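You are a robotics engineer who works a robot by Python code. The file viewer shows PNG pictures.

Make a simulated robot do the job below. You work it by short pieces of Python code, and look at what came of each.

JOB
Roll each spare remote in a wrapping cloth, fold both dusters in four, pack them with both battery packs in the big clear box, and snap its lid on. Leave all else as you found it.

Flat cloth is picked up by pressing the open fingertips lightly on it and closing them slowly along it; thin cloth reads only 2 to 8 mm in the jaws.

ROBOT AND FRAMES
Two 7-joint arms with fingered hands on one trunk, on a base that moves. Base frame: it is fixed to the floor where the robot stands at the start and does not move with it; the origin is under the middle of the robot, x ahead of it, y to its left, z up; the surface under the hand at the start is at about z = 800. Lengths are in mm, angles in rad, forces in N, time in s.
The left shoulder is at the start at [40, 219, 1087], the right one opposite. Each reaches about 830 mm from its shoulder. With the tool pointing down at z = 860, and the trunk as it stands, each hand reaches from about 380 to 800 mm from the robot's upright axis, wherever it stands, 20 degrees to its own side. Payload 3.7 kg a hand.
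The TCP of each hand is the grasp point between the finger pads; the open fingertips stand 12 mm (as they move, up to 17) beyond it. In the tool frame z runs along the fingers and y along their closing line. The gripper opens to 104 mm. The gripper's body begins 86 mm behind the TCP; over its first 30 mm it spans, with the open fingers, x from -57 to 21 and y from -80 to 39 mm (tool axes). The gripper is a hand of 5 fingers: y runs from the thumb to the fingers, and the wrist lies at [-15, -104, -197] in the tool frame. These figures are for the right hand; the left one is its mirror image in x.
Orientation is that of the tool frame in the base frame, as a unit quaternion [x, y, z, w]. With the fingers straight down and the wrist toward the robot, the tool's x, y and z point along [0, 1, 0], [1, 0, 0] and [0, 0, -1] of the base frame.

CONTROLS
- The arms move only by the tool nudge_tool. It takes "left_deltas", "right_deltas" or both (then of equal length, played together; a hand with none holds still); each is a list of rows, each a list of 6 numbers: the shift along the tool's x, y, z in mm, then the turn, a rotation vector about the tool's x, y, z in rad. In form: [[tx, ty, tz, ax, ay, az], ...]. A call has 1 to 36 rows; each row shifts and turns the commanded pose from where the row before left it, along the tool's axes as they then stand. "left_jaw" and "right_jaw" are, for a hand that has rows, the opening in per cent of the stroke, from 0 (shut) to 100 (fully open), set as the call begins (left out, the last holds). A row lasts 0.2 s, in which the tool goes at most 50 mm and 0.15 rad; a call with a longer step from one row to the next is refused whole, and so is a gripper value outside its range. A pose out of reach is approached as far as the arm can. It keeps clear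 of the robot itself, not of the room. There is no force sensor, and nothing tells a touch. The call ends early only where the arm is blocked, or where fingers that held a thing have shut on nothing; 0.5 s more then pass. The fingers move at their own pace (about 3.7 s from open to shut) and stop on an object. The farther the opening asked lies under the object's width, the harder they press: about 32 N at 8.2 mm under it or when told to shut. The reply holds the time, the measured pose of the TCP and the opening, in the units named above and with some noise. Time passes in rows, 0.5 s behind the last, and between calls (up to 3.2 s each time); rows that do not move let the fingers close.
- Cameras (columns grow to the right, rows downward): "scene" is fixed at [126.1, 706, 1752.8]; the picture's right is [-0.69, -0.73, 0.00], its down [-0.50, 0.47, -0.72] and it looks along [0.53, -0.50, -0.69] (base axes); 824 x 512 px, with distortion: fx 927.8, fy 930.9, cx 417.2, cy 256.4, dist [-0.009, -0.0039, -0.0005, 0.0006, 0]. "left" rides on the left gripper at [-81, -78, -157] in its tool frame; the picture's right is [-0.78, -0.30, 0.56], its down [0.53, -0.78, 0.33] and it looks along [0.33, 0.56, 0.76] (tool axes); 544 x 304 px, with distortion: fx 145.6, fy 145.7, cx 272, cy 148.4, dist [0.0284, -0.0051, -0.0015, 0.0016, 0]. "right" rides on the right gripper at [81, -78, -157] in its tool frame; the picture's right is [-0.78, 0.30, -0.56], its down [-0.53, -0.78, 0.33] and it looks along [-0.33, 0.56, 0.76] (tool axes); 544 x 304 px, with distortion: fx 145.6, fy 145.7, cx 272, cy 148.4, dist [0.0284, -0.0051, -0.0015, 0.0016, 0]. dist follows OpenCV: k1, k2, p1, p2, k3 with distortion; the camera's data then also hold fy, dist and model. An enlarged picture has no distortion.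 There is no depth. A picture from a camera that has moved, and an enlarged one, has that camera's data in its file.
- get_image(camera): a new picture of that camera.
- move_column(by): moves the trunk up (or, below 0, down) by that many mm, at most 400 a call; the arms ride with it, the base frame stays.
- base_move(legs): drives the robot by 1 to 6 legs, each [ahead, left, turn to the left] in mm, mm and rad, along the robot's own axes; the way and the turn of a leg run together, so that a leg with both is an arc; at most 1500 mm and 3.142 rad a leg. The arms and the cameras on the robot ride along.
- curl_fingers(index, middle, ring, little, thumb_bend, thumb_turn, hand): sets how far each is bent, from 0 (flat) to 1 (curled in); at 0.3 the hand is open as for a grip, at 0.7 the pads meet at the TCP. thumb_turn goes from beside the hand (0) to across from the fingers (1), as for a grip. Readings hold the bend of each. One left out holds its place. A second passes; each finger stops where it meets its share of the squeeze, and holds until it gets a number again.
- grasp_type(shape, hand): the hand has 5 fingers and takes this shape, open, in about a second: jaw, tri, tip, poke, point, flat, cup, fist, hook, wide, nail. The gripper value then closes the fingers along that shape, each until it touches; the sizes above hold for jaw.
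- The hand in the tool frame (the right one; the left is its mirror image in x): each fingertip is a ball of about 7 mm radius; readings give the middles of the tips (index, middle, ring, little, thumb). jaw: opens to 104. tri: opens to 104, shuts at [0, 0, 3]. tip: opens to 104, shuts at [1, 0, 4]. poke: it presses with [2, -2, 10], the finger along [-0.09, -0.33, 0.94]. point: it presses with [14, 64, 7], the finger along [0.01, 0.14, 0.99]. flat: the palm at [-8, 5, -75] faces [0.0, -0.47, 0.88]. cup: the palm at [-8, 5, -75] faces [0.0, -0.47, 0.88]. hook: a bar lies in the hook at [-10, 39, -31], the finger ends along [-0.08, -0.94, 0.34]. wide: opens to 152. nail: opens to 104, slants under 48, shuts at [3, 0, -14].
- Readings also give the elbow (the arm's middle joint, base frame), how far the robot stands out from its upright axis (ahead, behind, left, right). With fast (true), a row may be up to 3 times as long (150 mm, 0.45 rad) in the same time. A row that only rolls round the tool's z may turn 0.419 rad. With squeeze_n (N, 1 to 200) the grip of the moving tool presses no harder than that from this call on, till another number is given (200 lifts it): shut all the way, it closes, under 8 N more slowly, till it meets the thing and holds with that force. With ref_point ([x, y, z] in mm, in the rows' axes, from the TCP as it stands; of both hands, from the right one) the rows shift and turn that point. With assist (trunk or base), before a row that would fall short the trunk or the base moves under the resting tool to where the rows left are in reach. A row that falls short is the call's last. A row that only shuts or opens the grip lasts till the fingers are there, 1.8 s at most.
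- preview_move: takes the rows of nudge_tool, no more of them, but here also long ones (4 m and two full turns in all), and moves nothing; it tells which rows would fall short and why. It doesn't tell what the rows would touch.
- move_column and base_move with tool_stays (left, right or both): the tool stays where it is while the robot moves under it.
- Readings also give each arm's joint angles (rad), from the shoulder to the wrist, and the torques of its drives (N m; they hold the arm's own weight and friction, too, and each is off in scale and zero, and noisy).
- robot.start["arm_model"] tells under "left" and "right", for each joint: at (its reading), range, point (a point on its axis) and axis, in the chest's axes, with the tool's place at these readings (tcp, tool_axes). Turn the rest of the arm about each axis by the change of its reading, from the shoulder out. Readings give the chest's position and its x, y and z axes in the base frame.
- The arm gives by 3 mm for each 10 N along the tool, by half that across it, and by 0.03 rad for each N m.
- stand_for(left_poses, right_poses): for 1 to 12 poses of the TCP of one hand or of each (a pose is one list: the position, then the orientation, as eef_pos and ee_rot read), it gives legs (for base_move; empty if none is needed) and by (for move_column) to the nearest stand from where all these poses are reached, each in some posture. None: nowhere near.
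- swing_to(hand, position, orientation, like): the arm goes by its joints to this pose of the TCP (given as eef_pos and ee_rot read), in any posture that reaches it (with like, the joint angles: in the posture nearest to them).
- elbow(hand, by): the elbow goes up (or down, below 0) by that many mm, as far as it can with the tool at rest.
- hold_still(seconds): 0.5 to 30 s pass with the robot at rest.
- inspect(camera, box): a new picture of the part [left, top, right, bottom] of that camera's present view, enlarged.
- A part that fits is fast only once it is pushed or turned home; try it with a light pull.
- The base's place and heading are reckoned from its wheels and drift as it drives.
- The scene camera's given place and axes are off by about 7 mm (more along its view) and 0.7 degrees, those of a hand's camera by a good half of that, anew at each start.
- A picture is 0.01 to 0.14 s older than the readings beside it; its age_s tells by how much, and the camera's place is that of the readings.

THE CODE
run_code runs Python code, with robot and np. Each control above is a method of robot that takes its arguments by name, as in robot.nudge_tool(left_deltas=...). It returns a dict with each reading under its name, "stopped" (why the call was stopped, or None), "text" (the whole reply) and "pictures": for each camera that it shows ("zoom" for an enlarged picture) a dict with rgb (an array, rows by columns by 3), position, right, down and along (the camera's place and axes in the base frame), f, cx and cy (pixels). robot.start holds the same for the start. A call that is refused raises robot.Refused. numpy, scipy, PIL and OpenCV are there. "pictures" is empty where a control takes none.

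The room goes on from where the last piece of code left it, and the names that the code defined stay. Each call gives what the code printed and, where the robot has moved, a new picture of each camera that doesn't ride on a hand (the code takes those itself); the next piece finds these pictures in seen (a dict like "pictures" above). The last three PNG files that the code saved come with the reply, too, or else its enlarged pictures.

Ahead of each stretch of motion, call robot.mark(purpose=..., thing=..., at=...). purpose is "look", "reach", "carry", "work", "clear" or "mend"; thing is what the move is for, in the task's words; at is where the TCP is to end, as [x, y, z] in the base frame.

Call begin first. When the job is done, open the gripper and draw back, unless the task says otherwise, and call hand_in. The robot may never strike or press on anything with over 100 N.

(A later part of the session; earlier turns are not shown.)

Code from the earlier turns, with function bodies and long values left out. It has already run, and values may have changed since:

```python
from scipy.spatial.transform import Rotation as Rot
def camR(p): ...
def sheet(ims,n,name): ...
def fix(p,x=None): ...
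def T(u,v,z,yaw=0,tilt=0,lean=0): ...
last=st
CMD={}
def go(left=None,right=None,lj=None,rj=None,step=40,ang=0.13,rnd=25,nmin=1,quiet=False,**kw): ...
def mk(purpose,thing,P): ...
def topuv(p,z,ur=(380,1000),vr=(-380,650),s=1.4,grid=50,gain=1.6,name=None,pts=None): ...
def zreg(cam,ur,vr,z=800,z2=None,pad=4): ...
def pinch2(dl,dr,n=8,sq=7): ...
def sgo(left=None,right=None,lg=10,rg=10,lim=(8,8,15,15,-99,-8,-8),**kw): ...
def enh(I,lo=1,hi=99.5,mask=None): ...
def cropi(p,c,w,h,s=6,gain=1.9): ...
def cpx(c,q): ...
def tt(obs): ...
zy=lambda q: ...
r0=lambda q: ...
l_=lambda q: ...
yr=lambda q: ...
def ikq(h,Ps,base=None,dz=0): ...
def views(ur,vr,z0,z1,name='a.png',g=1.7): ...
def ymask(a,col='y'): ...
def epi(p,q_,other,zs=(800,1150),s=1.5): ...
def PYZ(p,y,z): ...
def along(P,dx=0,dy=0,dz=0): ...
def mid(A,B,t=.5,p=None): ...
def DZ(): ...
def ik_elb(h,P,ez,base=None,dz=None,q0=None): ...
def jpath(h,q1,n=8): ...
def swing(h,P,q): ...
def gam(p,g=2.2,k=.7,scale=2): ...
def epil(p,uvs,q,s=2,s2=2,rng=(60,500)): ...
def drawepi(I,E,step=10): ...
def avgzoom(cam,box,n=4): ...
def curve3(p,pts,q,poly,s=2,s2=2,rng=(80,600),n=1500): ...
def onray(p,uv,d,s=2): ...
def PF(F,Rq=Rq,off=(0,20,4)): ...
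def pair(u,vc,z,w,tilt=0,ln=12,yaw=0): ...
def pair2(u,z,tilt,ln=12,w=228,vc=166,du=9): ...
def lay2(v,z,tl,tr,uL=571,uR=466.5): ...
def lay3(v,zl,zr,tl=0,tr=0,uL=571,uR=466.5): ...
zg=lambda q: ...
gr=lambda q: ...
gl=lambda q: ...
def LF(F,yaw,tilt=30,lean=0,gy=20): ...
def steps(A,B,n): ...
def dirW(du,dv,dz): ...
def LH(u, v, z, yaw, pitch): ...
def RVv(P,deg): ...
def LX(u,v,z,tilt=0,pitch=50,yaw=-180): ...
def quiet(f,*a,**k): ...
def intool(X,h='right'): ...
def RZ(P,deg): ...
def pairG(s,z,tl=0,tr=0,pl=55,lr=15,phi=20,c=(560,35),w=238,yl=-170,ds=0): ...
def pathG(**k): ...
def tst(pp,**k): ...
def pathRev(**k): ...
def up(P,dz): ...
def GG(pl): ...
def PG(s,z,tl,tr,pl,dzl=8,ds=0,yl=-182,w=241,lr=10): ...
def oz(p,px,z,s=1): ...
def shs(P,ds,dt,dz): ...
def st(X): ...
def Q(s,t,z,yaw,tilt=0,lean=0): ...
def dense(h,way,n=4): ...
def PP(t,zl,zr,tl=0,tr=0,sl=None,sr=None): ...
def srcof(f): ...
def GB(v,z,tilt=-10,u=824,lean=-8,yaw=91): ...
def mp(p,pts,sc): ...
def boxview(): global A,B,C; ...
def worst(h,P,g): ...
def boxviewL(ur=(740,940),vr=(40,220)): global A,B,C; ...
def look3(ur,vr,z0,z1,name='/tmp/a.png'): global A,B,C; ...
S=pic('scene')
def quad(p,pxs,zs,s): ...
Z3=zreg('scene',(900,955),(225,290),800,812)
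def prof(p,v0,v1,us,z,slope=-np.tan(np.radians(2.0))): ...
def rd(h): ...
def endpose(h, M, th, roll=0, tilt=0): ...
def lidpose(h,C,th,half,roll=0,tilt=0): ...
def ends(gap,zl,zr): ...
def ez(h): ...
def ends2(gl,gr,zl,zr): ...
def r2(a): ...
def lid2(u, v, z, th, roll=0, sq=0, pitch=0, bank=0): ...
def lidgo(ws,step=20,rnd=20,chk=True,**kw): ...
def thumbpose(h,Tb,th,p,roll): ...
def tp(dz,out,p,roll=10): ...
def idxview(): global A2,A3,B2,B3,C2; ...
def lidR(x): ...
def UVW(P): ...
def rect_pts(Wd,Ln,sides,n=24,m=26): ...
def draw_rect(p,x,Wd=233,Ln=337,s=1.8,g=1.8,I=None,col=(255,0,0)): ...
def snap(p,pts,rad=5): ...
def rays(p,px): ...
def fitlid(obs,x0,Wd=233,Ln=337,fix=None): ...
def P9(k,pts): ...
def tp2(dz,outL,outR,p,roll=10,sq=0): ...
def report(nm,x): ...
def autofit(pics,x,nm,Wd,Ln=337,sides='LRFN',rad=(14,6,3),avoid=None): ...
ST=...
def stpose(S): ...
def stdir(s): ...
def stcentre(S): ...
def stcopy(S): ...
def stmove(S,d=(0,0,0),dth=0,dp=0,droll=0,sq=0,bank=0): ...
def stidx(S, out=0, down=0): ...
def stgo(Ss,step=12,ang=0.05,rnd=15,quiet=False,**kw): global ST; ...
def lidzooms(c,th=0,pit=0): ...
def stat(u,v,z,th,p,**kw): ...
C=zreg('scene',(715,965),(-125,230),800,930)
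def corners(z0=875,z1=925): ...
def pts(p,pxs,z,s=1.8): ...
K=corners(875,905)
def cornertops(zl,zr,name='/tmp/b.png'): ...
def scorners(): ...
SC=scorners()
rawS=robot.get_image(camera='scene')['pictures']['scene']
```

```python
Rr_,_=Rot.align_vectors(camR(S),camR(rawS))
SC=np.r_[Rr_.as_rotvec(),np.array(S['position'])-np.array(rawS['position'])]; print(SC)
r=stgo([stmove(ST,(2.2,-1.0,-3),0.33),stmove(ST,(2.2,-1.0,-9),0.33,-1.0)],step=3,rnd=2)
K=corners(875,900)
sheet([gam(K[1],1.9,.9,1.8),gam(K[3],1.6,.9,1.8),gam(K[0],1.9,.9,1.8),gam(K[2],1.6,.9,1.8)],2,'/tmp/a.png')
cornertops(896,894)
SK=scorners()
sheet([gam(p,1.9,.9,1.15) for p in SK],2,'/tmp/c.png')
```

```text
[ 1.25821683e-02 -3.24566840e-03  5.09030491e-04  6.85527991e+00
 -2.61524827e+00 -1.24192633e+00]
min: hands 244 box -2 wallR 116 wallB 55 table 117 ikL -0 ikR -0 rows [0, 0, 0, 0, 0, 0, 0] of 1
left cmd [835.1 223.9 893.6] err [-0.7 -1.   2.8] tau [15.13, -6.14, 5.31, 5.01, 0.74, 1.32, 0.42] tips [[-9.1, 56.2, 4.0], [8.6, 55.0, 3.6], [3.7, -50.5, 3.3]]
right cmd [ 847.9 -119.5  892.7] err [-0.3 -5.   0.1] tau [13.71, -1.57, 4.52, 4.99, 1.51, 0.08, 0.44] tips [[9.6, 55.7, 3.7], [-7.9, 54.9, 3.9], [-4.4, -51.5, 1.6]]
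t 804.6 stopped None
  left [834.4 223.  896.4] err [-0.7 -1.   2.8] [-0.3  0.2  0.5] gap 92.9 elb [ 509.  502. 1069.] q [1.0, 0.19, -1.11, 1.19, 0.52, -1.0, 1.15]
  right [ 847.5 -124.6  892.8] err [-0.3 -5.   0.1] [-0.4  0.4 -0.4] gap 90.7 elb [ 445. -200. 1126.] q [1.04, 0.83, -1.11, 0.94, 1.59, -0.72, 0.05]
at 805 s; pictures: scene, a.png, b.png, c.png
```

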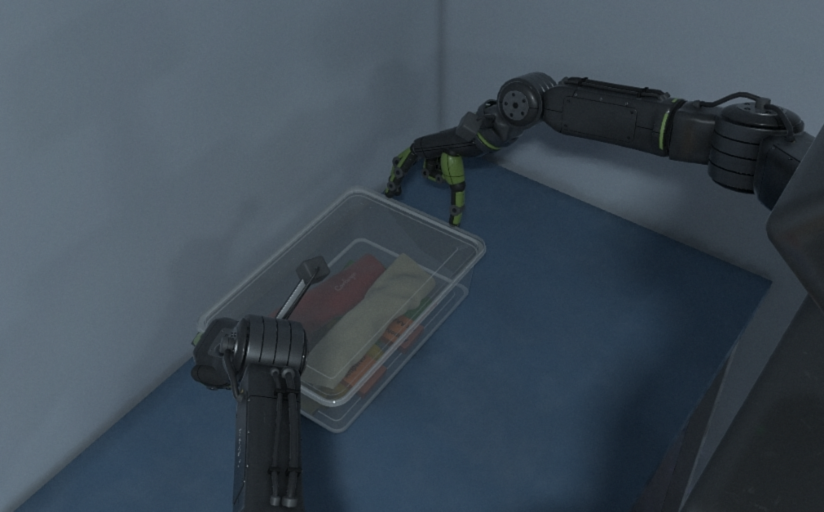

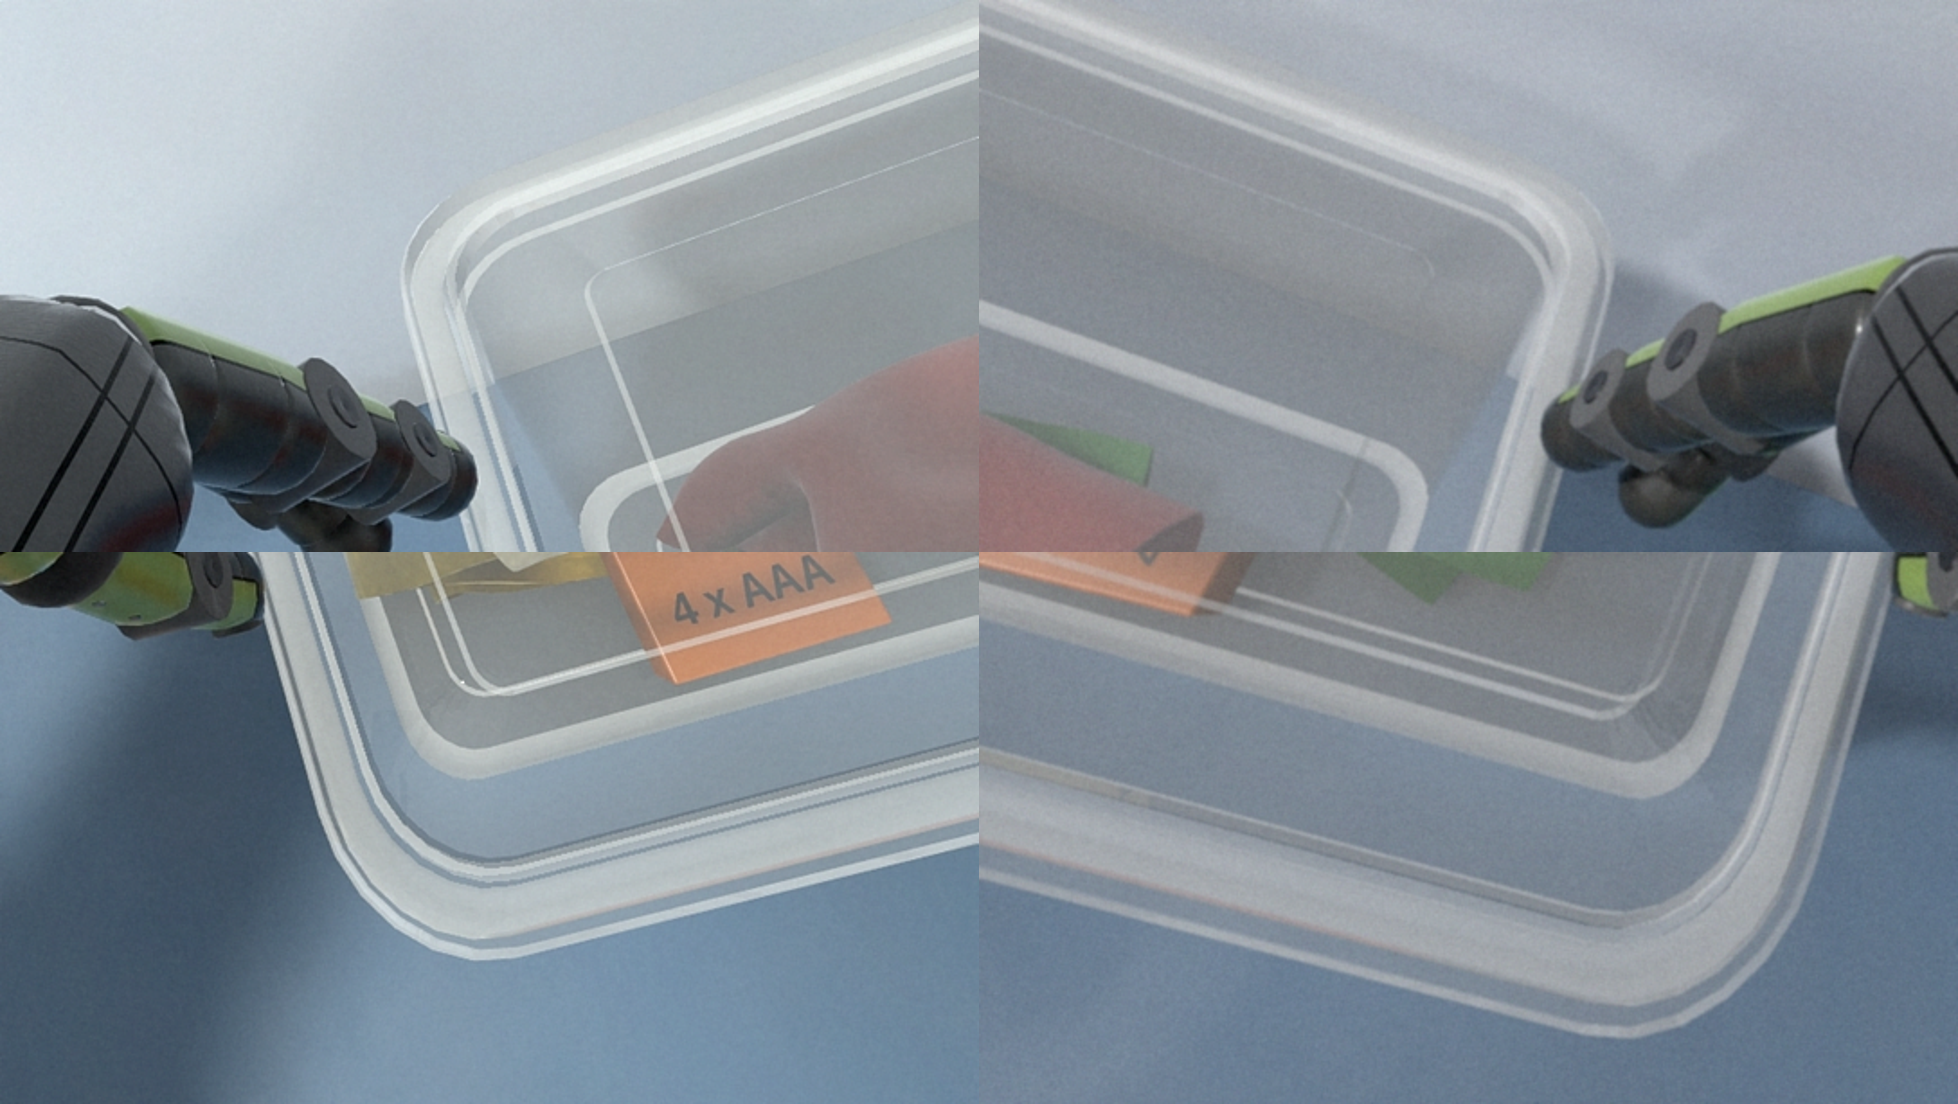

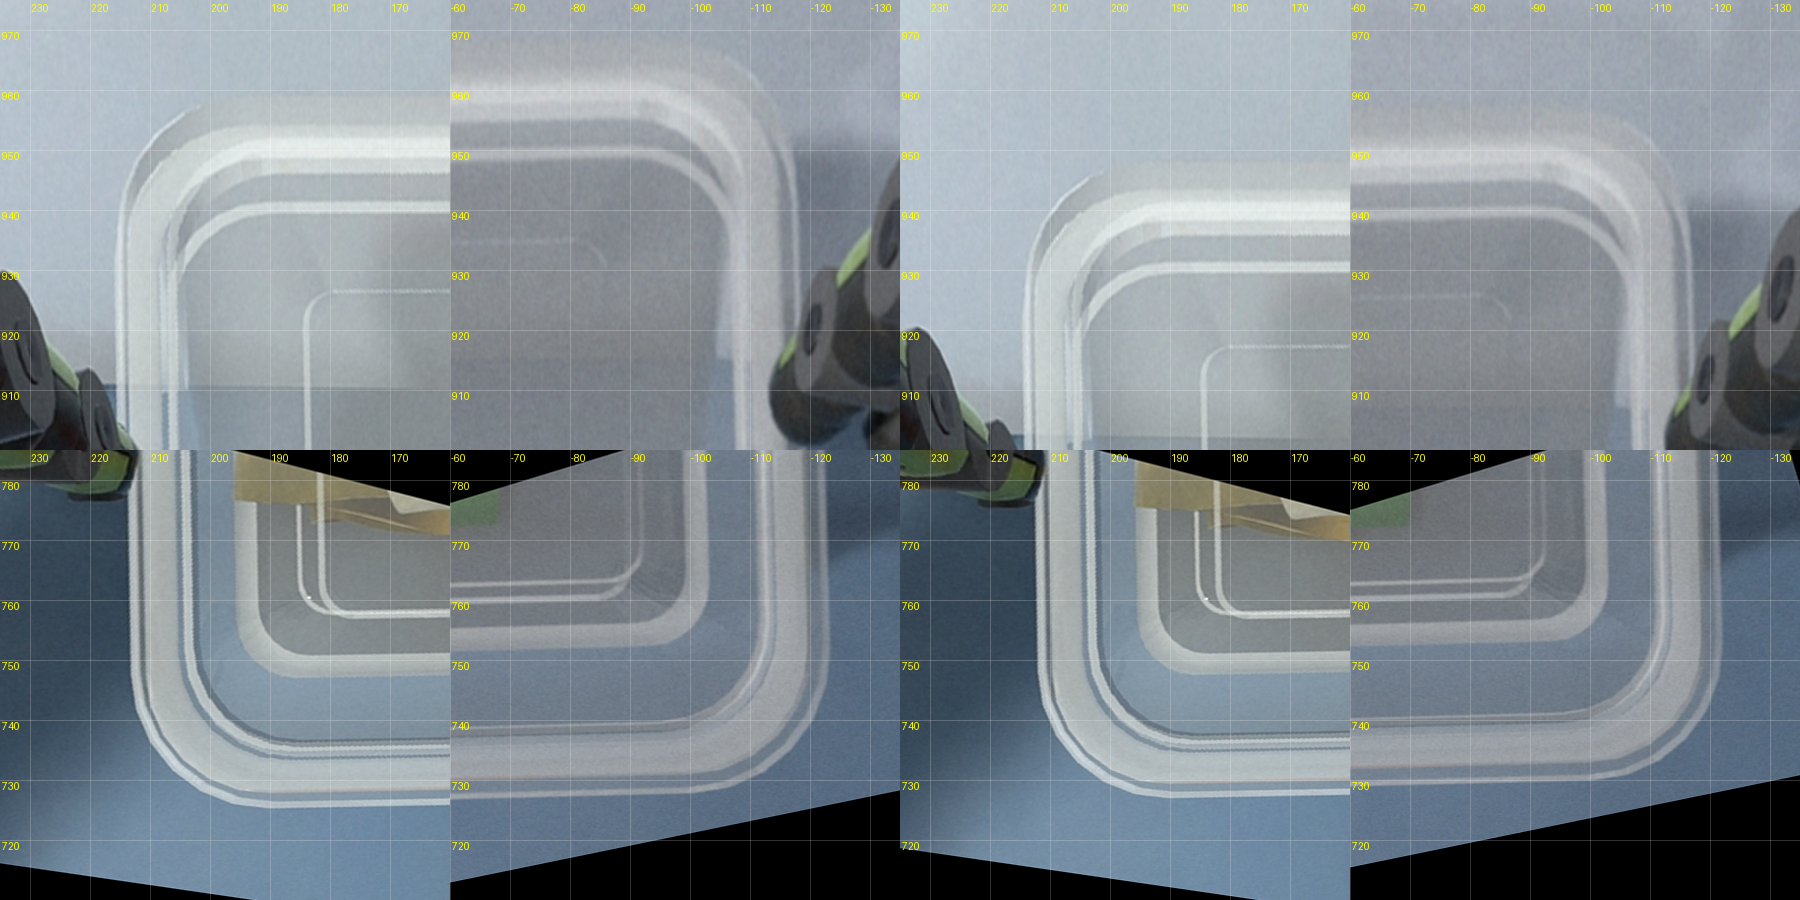

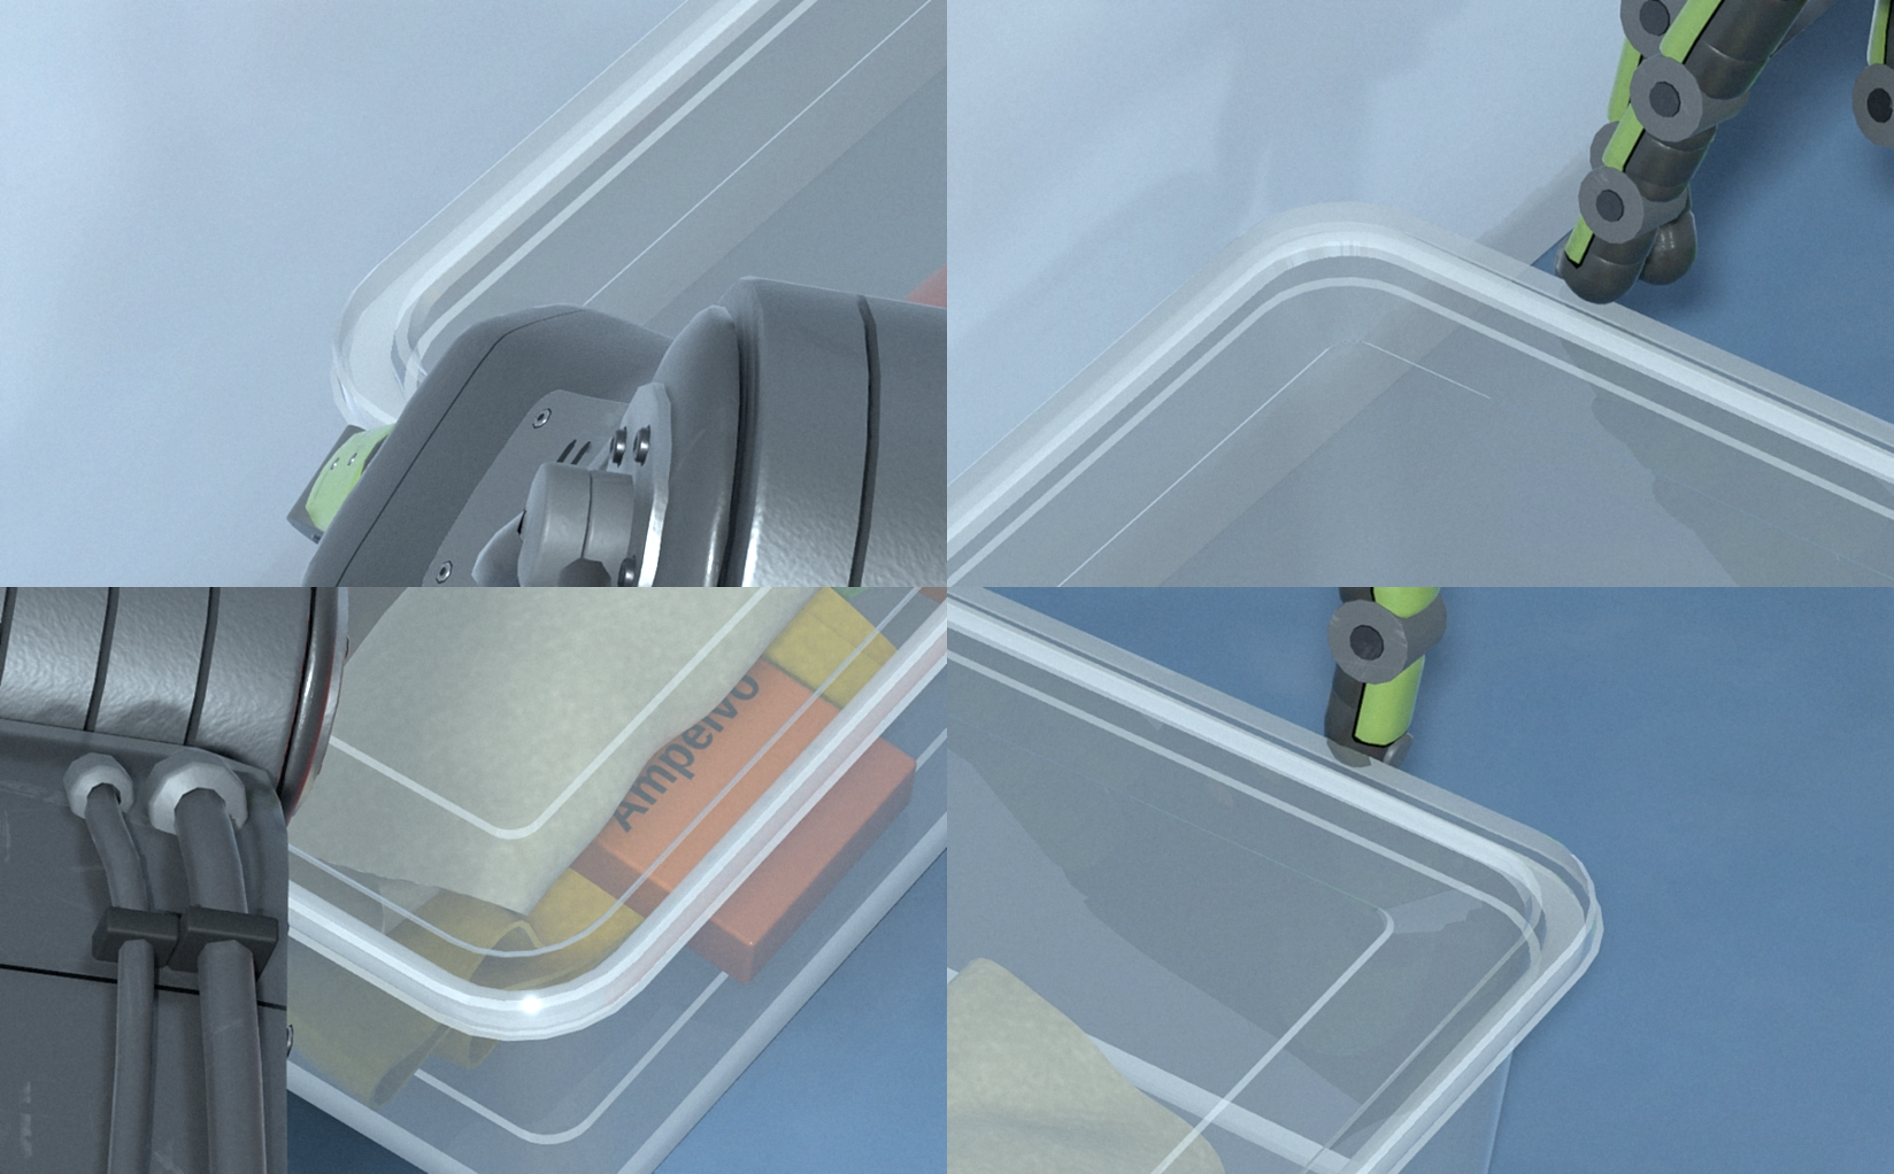

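```python
def stshift(S,dl,dr,dz=0):
    S=stcopy(S); ax=S['left']['T']-S['right']['T']; ax[2]=0; ax/=np.linalg.norm(ax)
    S['left']['T']=S['left']['T']+dl*ax+[0,0,dz]; S['right']['T']=S['right']['T']-dr*ax+[0,0,dz]; return S
mk('clear','lid: let go of its ends',CMD['left'])
r=stgo([stshift(ST,0,0,-2),stshift(ST,5,9,-2),stshift(ST,12,16,0)],step=4,rnd=2)
K=corners(875,900)
sheet([gam(K[1],1.9,.9,1.8),gam(K[3],1.6,.9,1.8),gam(K[0],1.9,.9,1.8),gam(K[2],1.6,.9,1.8)],2,'/tmp/a.png')
cornertops(892,890)
SK=scorners()
sheet([gam(p,1.9,.9,1.15) for p in SK],2,'/tmp/c.png')
```

```text
min: hands 272 box 6 wallR 109 wallB 54 table 117 ikL -0 ikR -0 rows [0, 0, 0, 0, 0, 0, 0] of 1
left cmd [834.6 235.9 893.6] err [-1.6 -3.7  3.4] tau [15.6, -1.27, 5.8, 3.18, -0.37, 0.53, -0.01] tips [[-8.6, 55.1, 3.5], [8.6, 55.0, 3.6], [-0.3, -55.8, 3.8]]
right cmd [ 848.4 -135.5  892.7] err [-1.8  1.4 -1. ] tau [15.28, 4.15, 4.99, 2.38, 0.42, 0.66, -0.17] tips [[9.6, 55.7, 3.7], [-7.9, 54.9, 3.9], [0.1, -55.9, 3.2]]
t 807.0 stopped None
  left [833.1 232.3 897. ] err [-1.6 -3.7  3.4] [-0.1 -0.1  0.1] gap 94.7 elb [ 506.  511. 1068.] q [0.99, 0.22, -1.1, 1.22, 0.53, -1.01, 1.15]
  right [ 846.7 -134.2  891.7] err [-1.8  1.4 -1. ] [0.  0.7 0.2] gap 96.9 elb [ 445. -200. 1125.] q [1.04, 0.82, -1.09, 0.9, 1.61, -0.74, 0.01]
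at 807 s; pictures: scene, a.png, b.png, c.png
```

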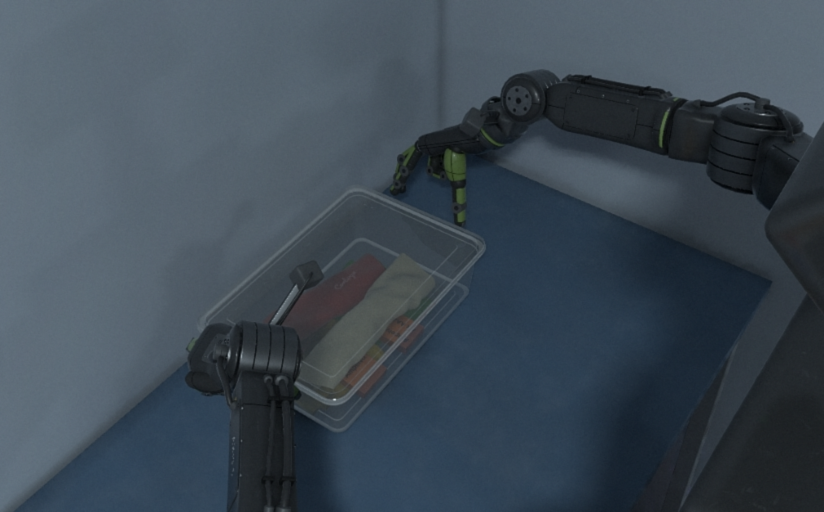

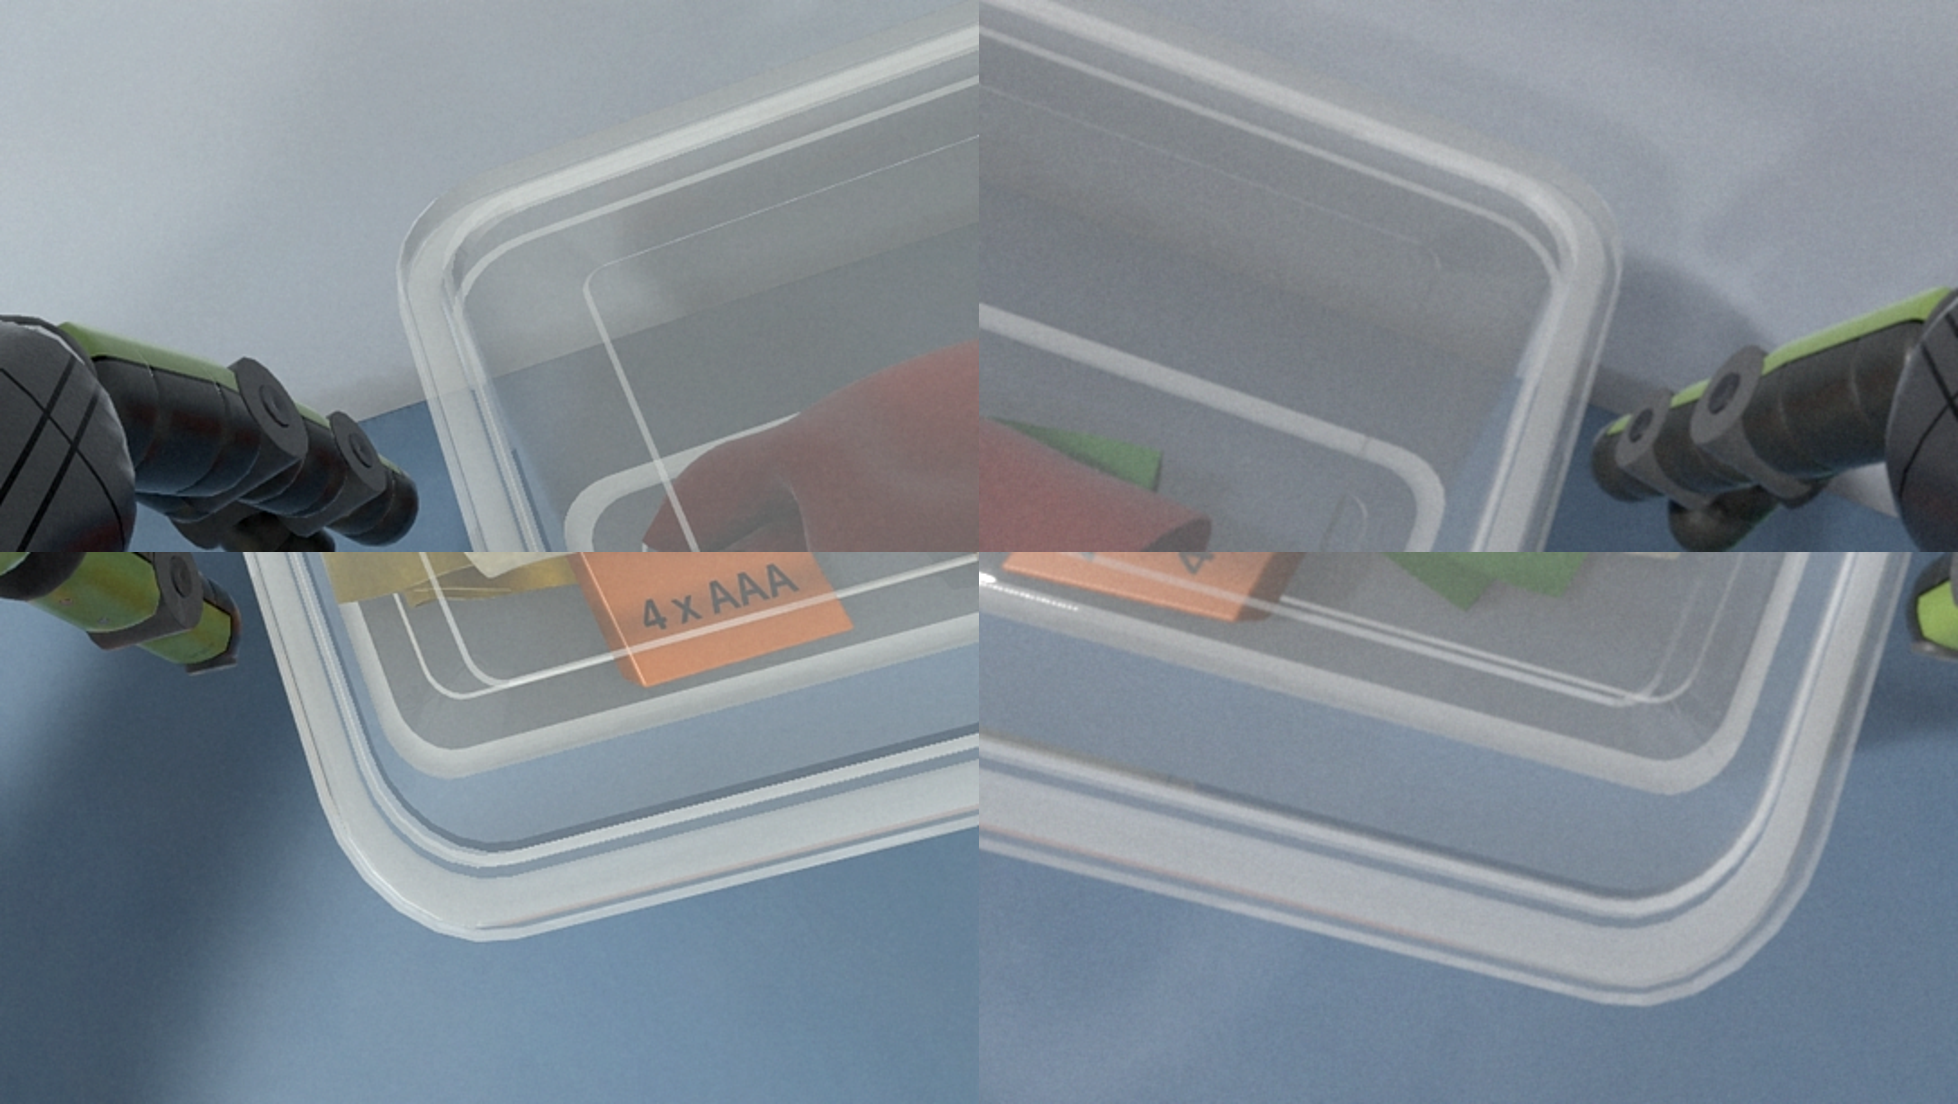

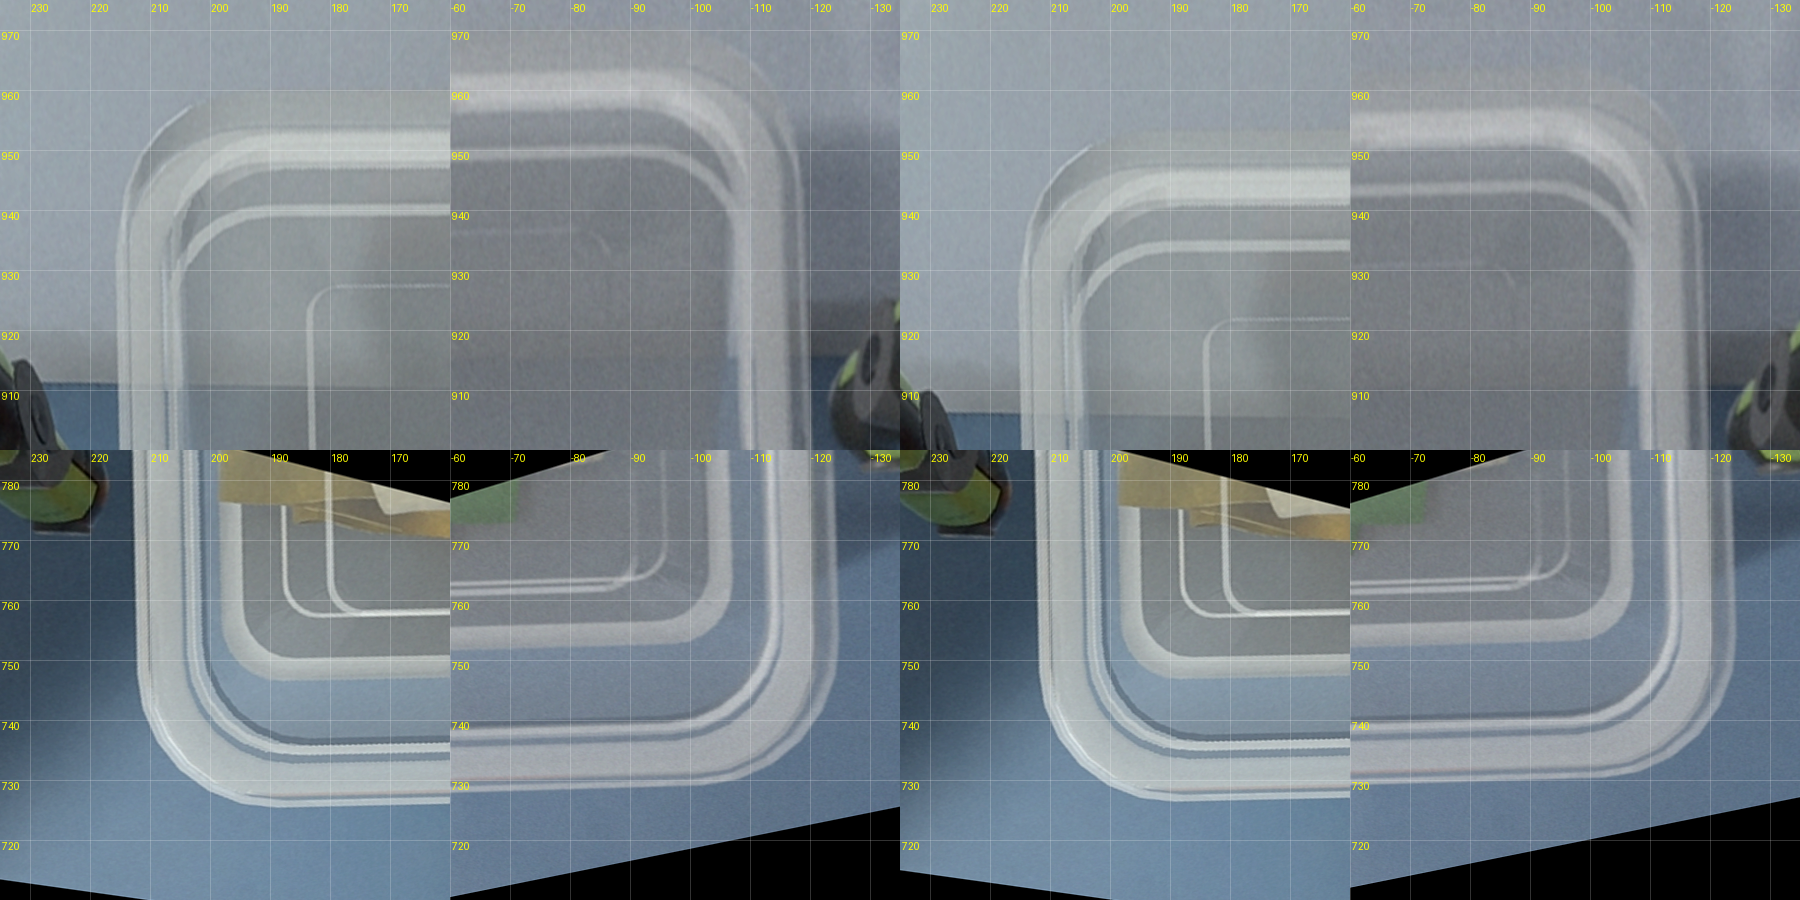

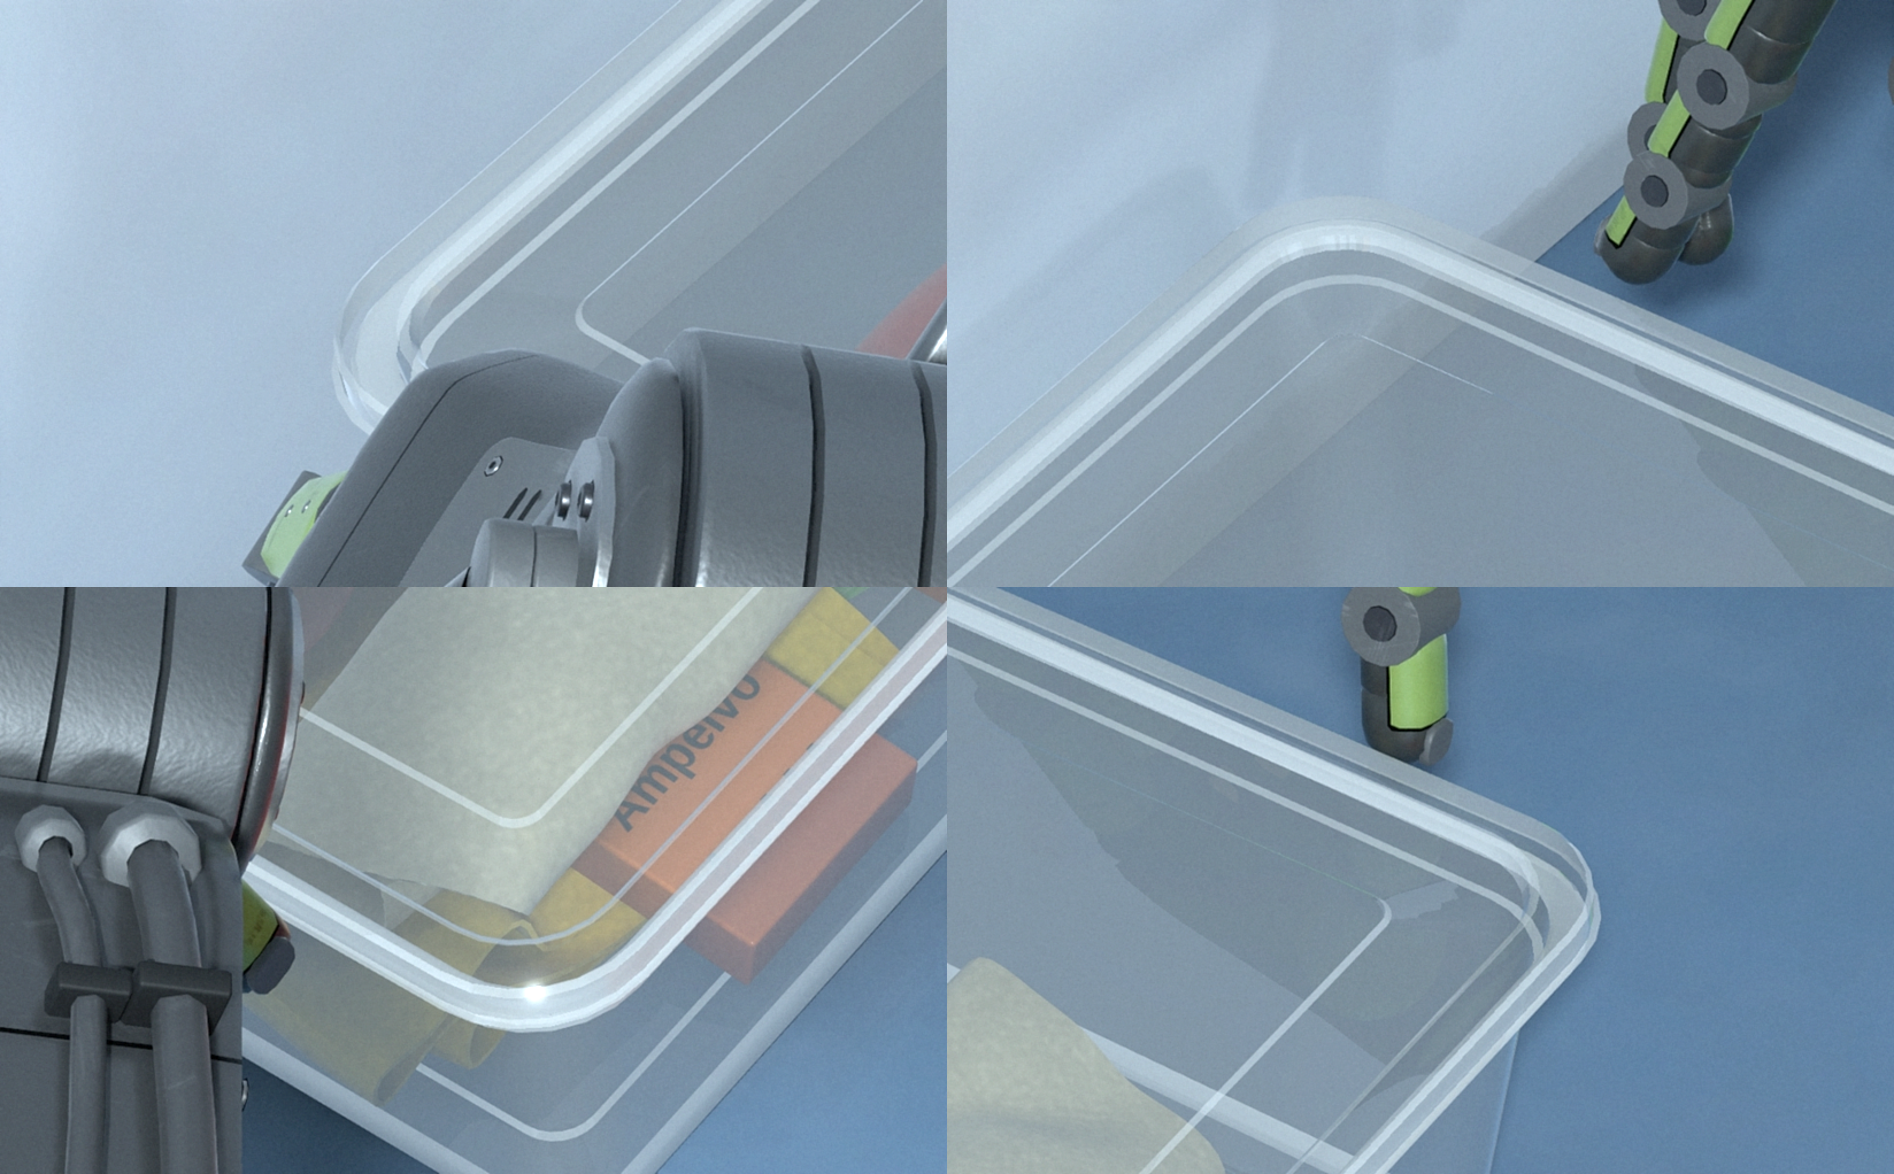

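```python
SK0=SK; K0=K
mk('work','lid: press it home',T(840,200,895))
Lw=[up(CMD['left'],20),T(840,201,917,1.5,0,0)]; Rw=[up(CMD['right'],22),T(847,-107,917,1.5,0,0)]
r=sgo(left=Lw,right=Rw,lg=96,rg=96,lim=(20,3,22,15,0,-2,-2),step=14,ang=0.09,rnd=12,quiet=True); rd('left'); rd('right')
base_tau={h:np.array(last[h+'_joint torques']) for h in ('left','right')}; base_e={h:ez(h) for h in ('left','right')}
def press(zl,zr,**kw):
    r=go(left=[T(840,201,zl,1.5,0,0)],right=[T(847,-107,zr,1.5,0,0)],step=5,nmin=3,quiet=True); rd('left'); rd('right')
    for h in ('left','right'): print(h,'z',round(last[h+'_eef_pos'][2],1),'dtau',(np.array(last[h+'_joint torques'])-base_tau[h]).round(1))
    return r
r=press(896,896)
SK=scorners()
sheet([gam(p,1.9,.9,1.15) for p in SK],2,'/tmp/c.png')
```

```text
min: hands 102 box 15 wallR 109 wallB 54 table 132 ikL -0 ikR -0 rows [4, 0, 1, 0, 0, 3, 1] of 5
left cmd [840. 201. 917.] err [-1.4 -3.2  3.6] tau [16.18, -1.76, 5.11, 2.68, -0.63, 0.31, 0.02] tips [[-8.6, 55.1, 3.5], [8.6, 55.0, 3.6], [-0.3, -55.8, 3.8]]
right cmd [ 847. -107.  917.] err [-1.5  0.9 -0.9] tau [16.67, 1.88, 5.75, 1.51, -0.16, 0.45, -0.01] tips [[9.6, 55.7, 3.7], [-7.9, 54.9, 3.9], [0.1, -55.9, 3.2]]
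left cmd [840. 201. 896.] err [-1.1 -3.8  6.8] tau [12.85, -1.44, 3.63, 1.68, 0.19, -0.01, 0.02] tips [[-8.6, 55.1, 3.5], [8.6, 55.0, 3.6], [-0.3, -55.8, 3.8]]
right cmd [ 847. -107.  896.] err [-1.3  1.4  2.2] tau [13.38, 2.29, 4.83, 1.7, 0.18, 0.07, -0.12] tips [[9.6, 55.7, 3.7], [-9.1, 55.8, 3.8], [0.1, -55.9, 3.2]]
left z 902.8 dtau [-3.3  0.3 -1.5 -1.   0.8 -0.3  0. ]
right z 898.2 dtau [-3.3  0.4 -0.9  0.2  0.3 -0.4 -0.1]
at 811 s; pictures: scene, c.png
```

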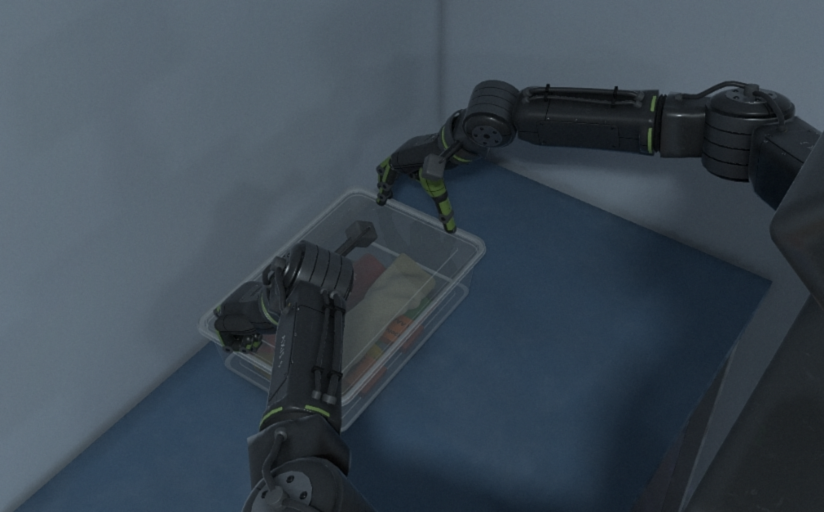

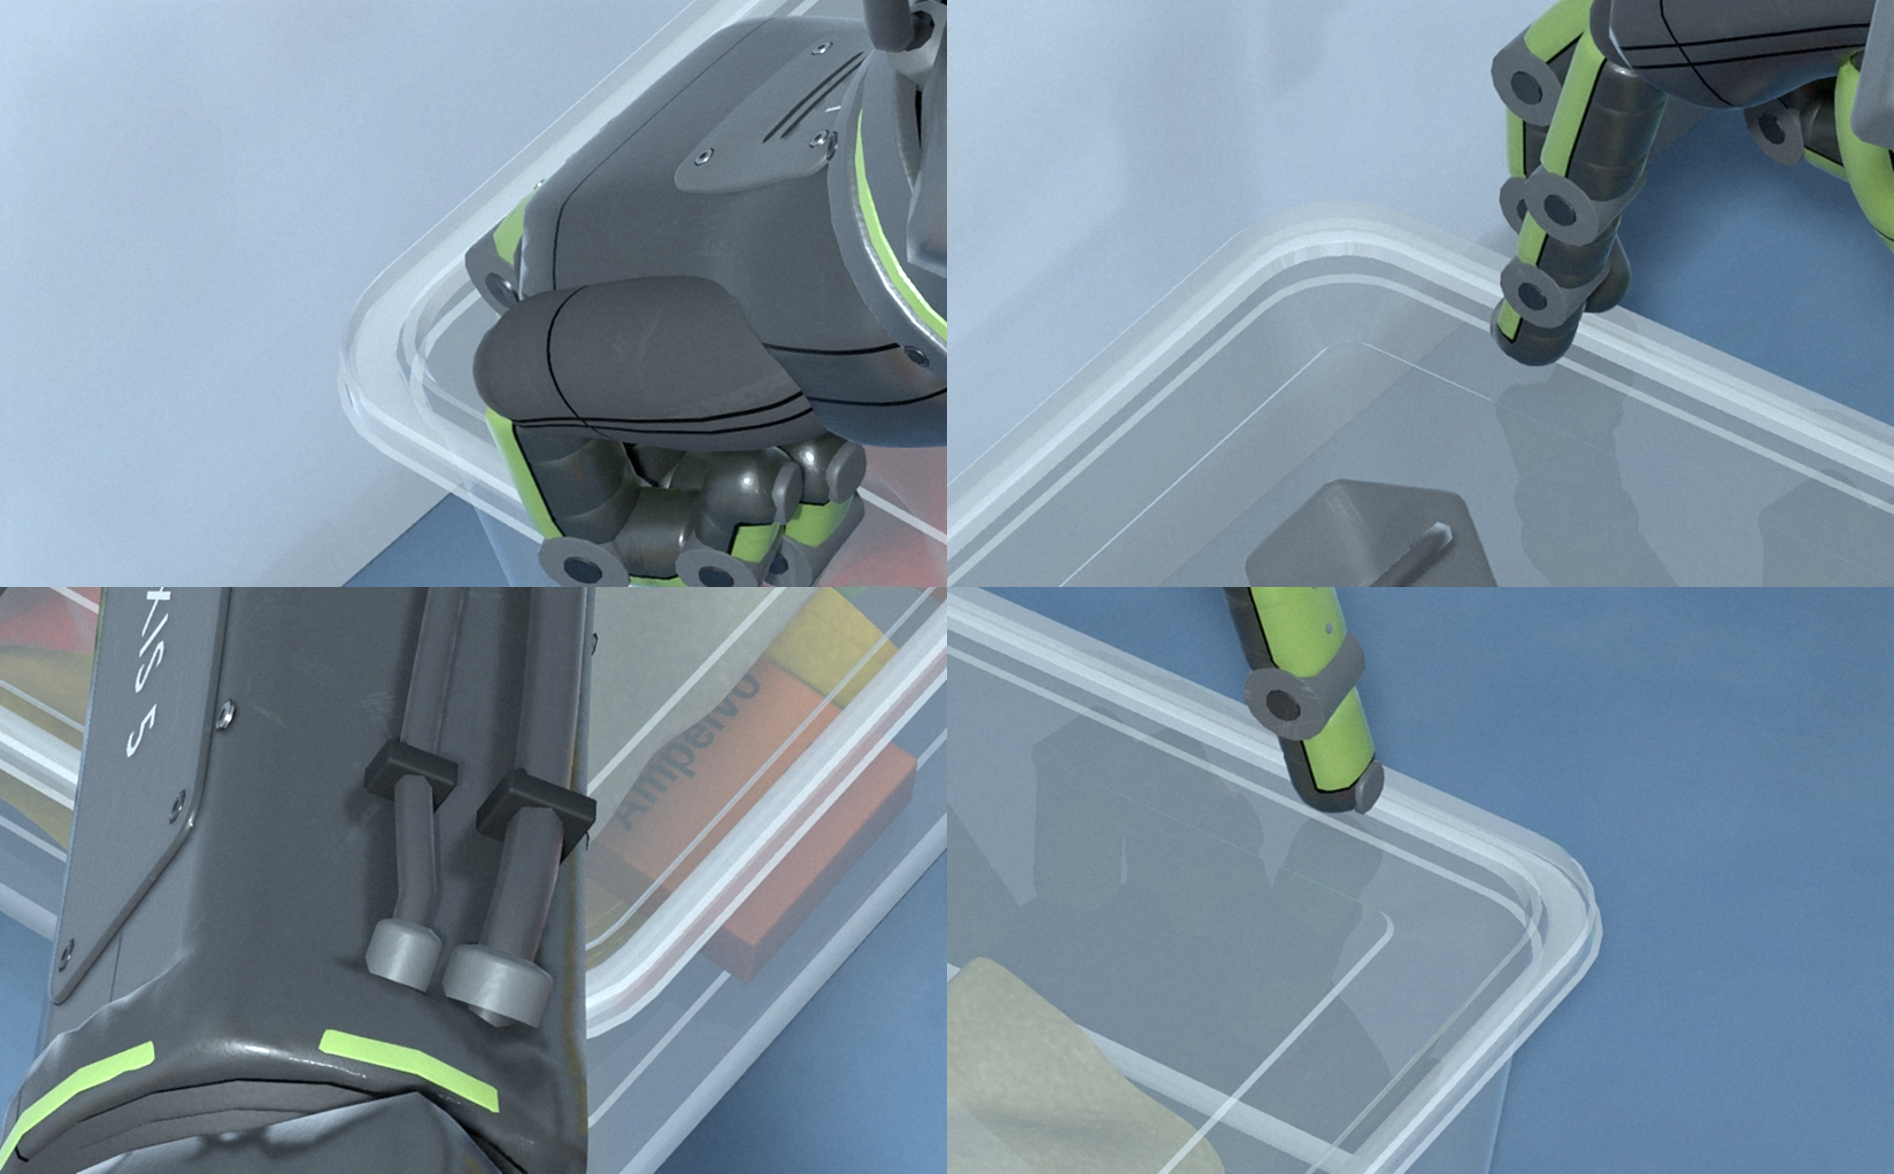

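```python
SK1=SK
r=press(886,885)
SK=scorners(); SK2=SK
sheet([gam(p,1.9,.9,1.15) for p in SK],2,'/tmp/c.png')
```

```text
left cmd [840. 201. 886.] err [-0.5 -3.8 14.4] tau [6.82, -1.32, 1.47, 0.29, 1.36, -0.32, -0.01] tips [[-8.6, 55.1, 3.5], [8.6, 54.8, 2.7], [-0.3, -55.8, 3.8]]
right cmd [ 847. -107.  885.] err [-0.2  2.1 11. ] tau [6.27, 2.15, 0.71, 0.08, 0.19, -1.06, -0.03] tips [[9.6, 55.7, 3.7], [-8.6, 56.2, 4.2], [-0.4, -56.9, 2.5]]
left z 900.4 dtau [-9.4  0.4 -3.6 -2.4  2.  -0.6 -0. ]
right z 896.0 dtau [-10.4   0.3  -5.   -1.4   0.4  -1.5  -0. ]
at 812 s; pictures: scene, c.png
```

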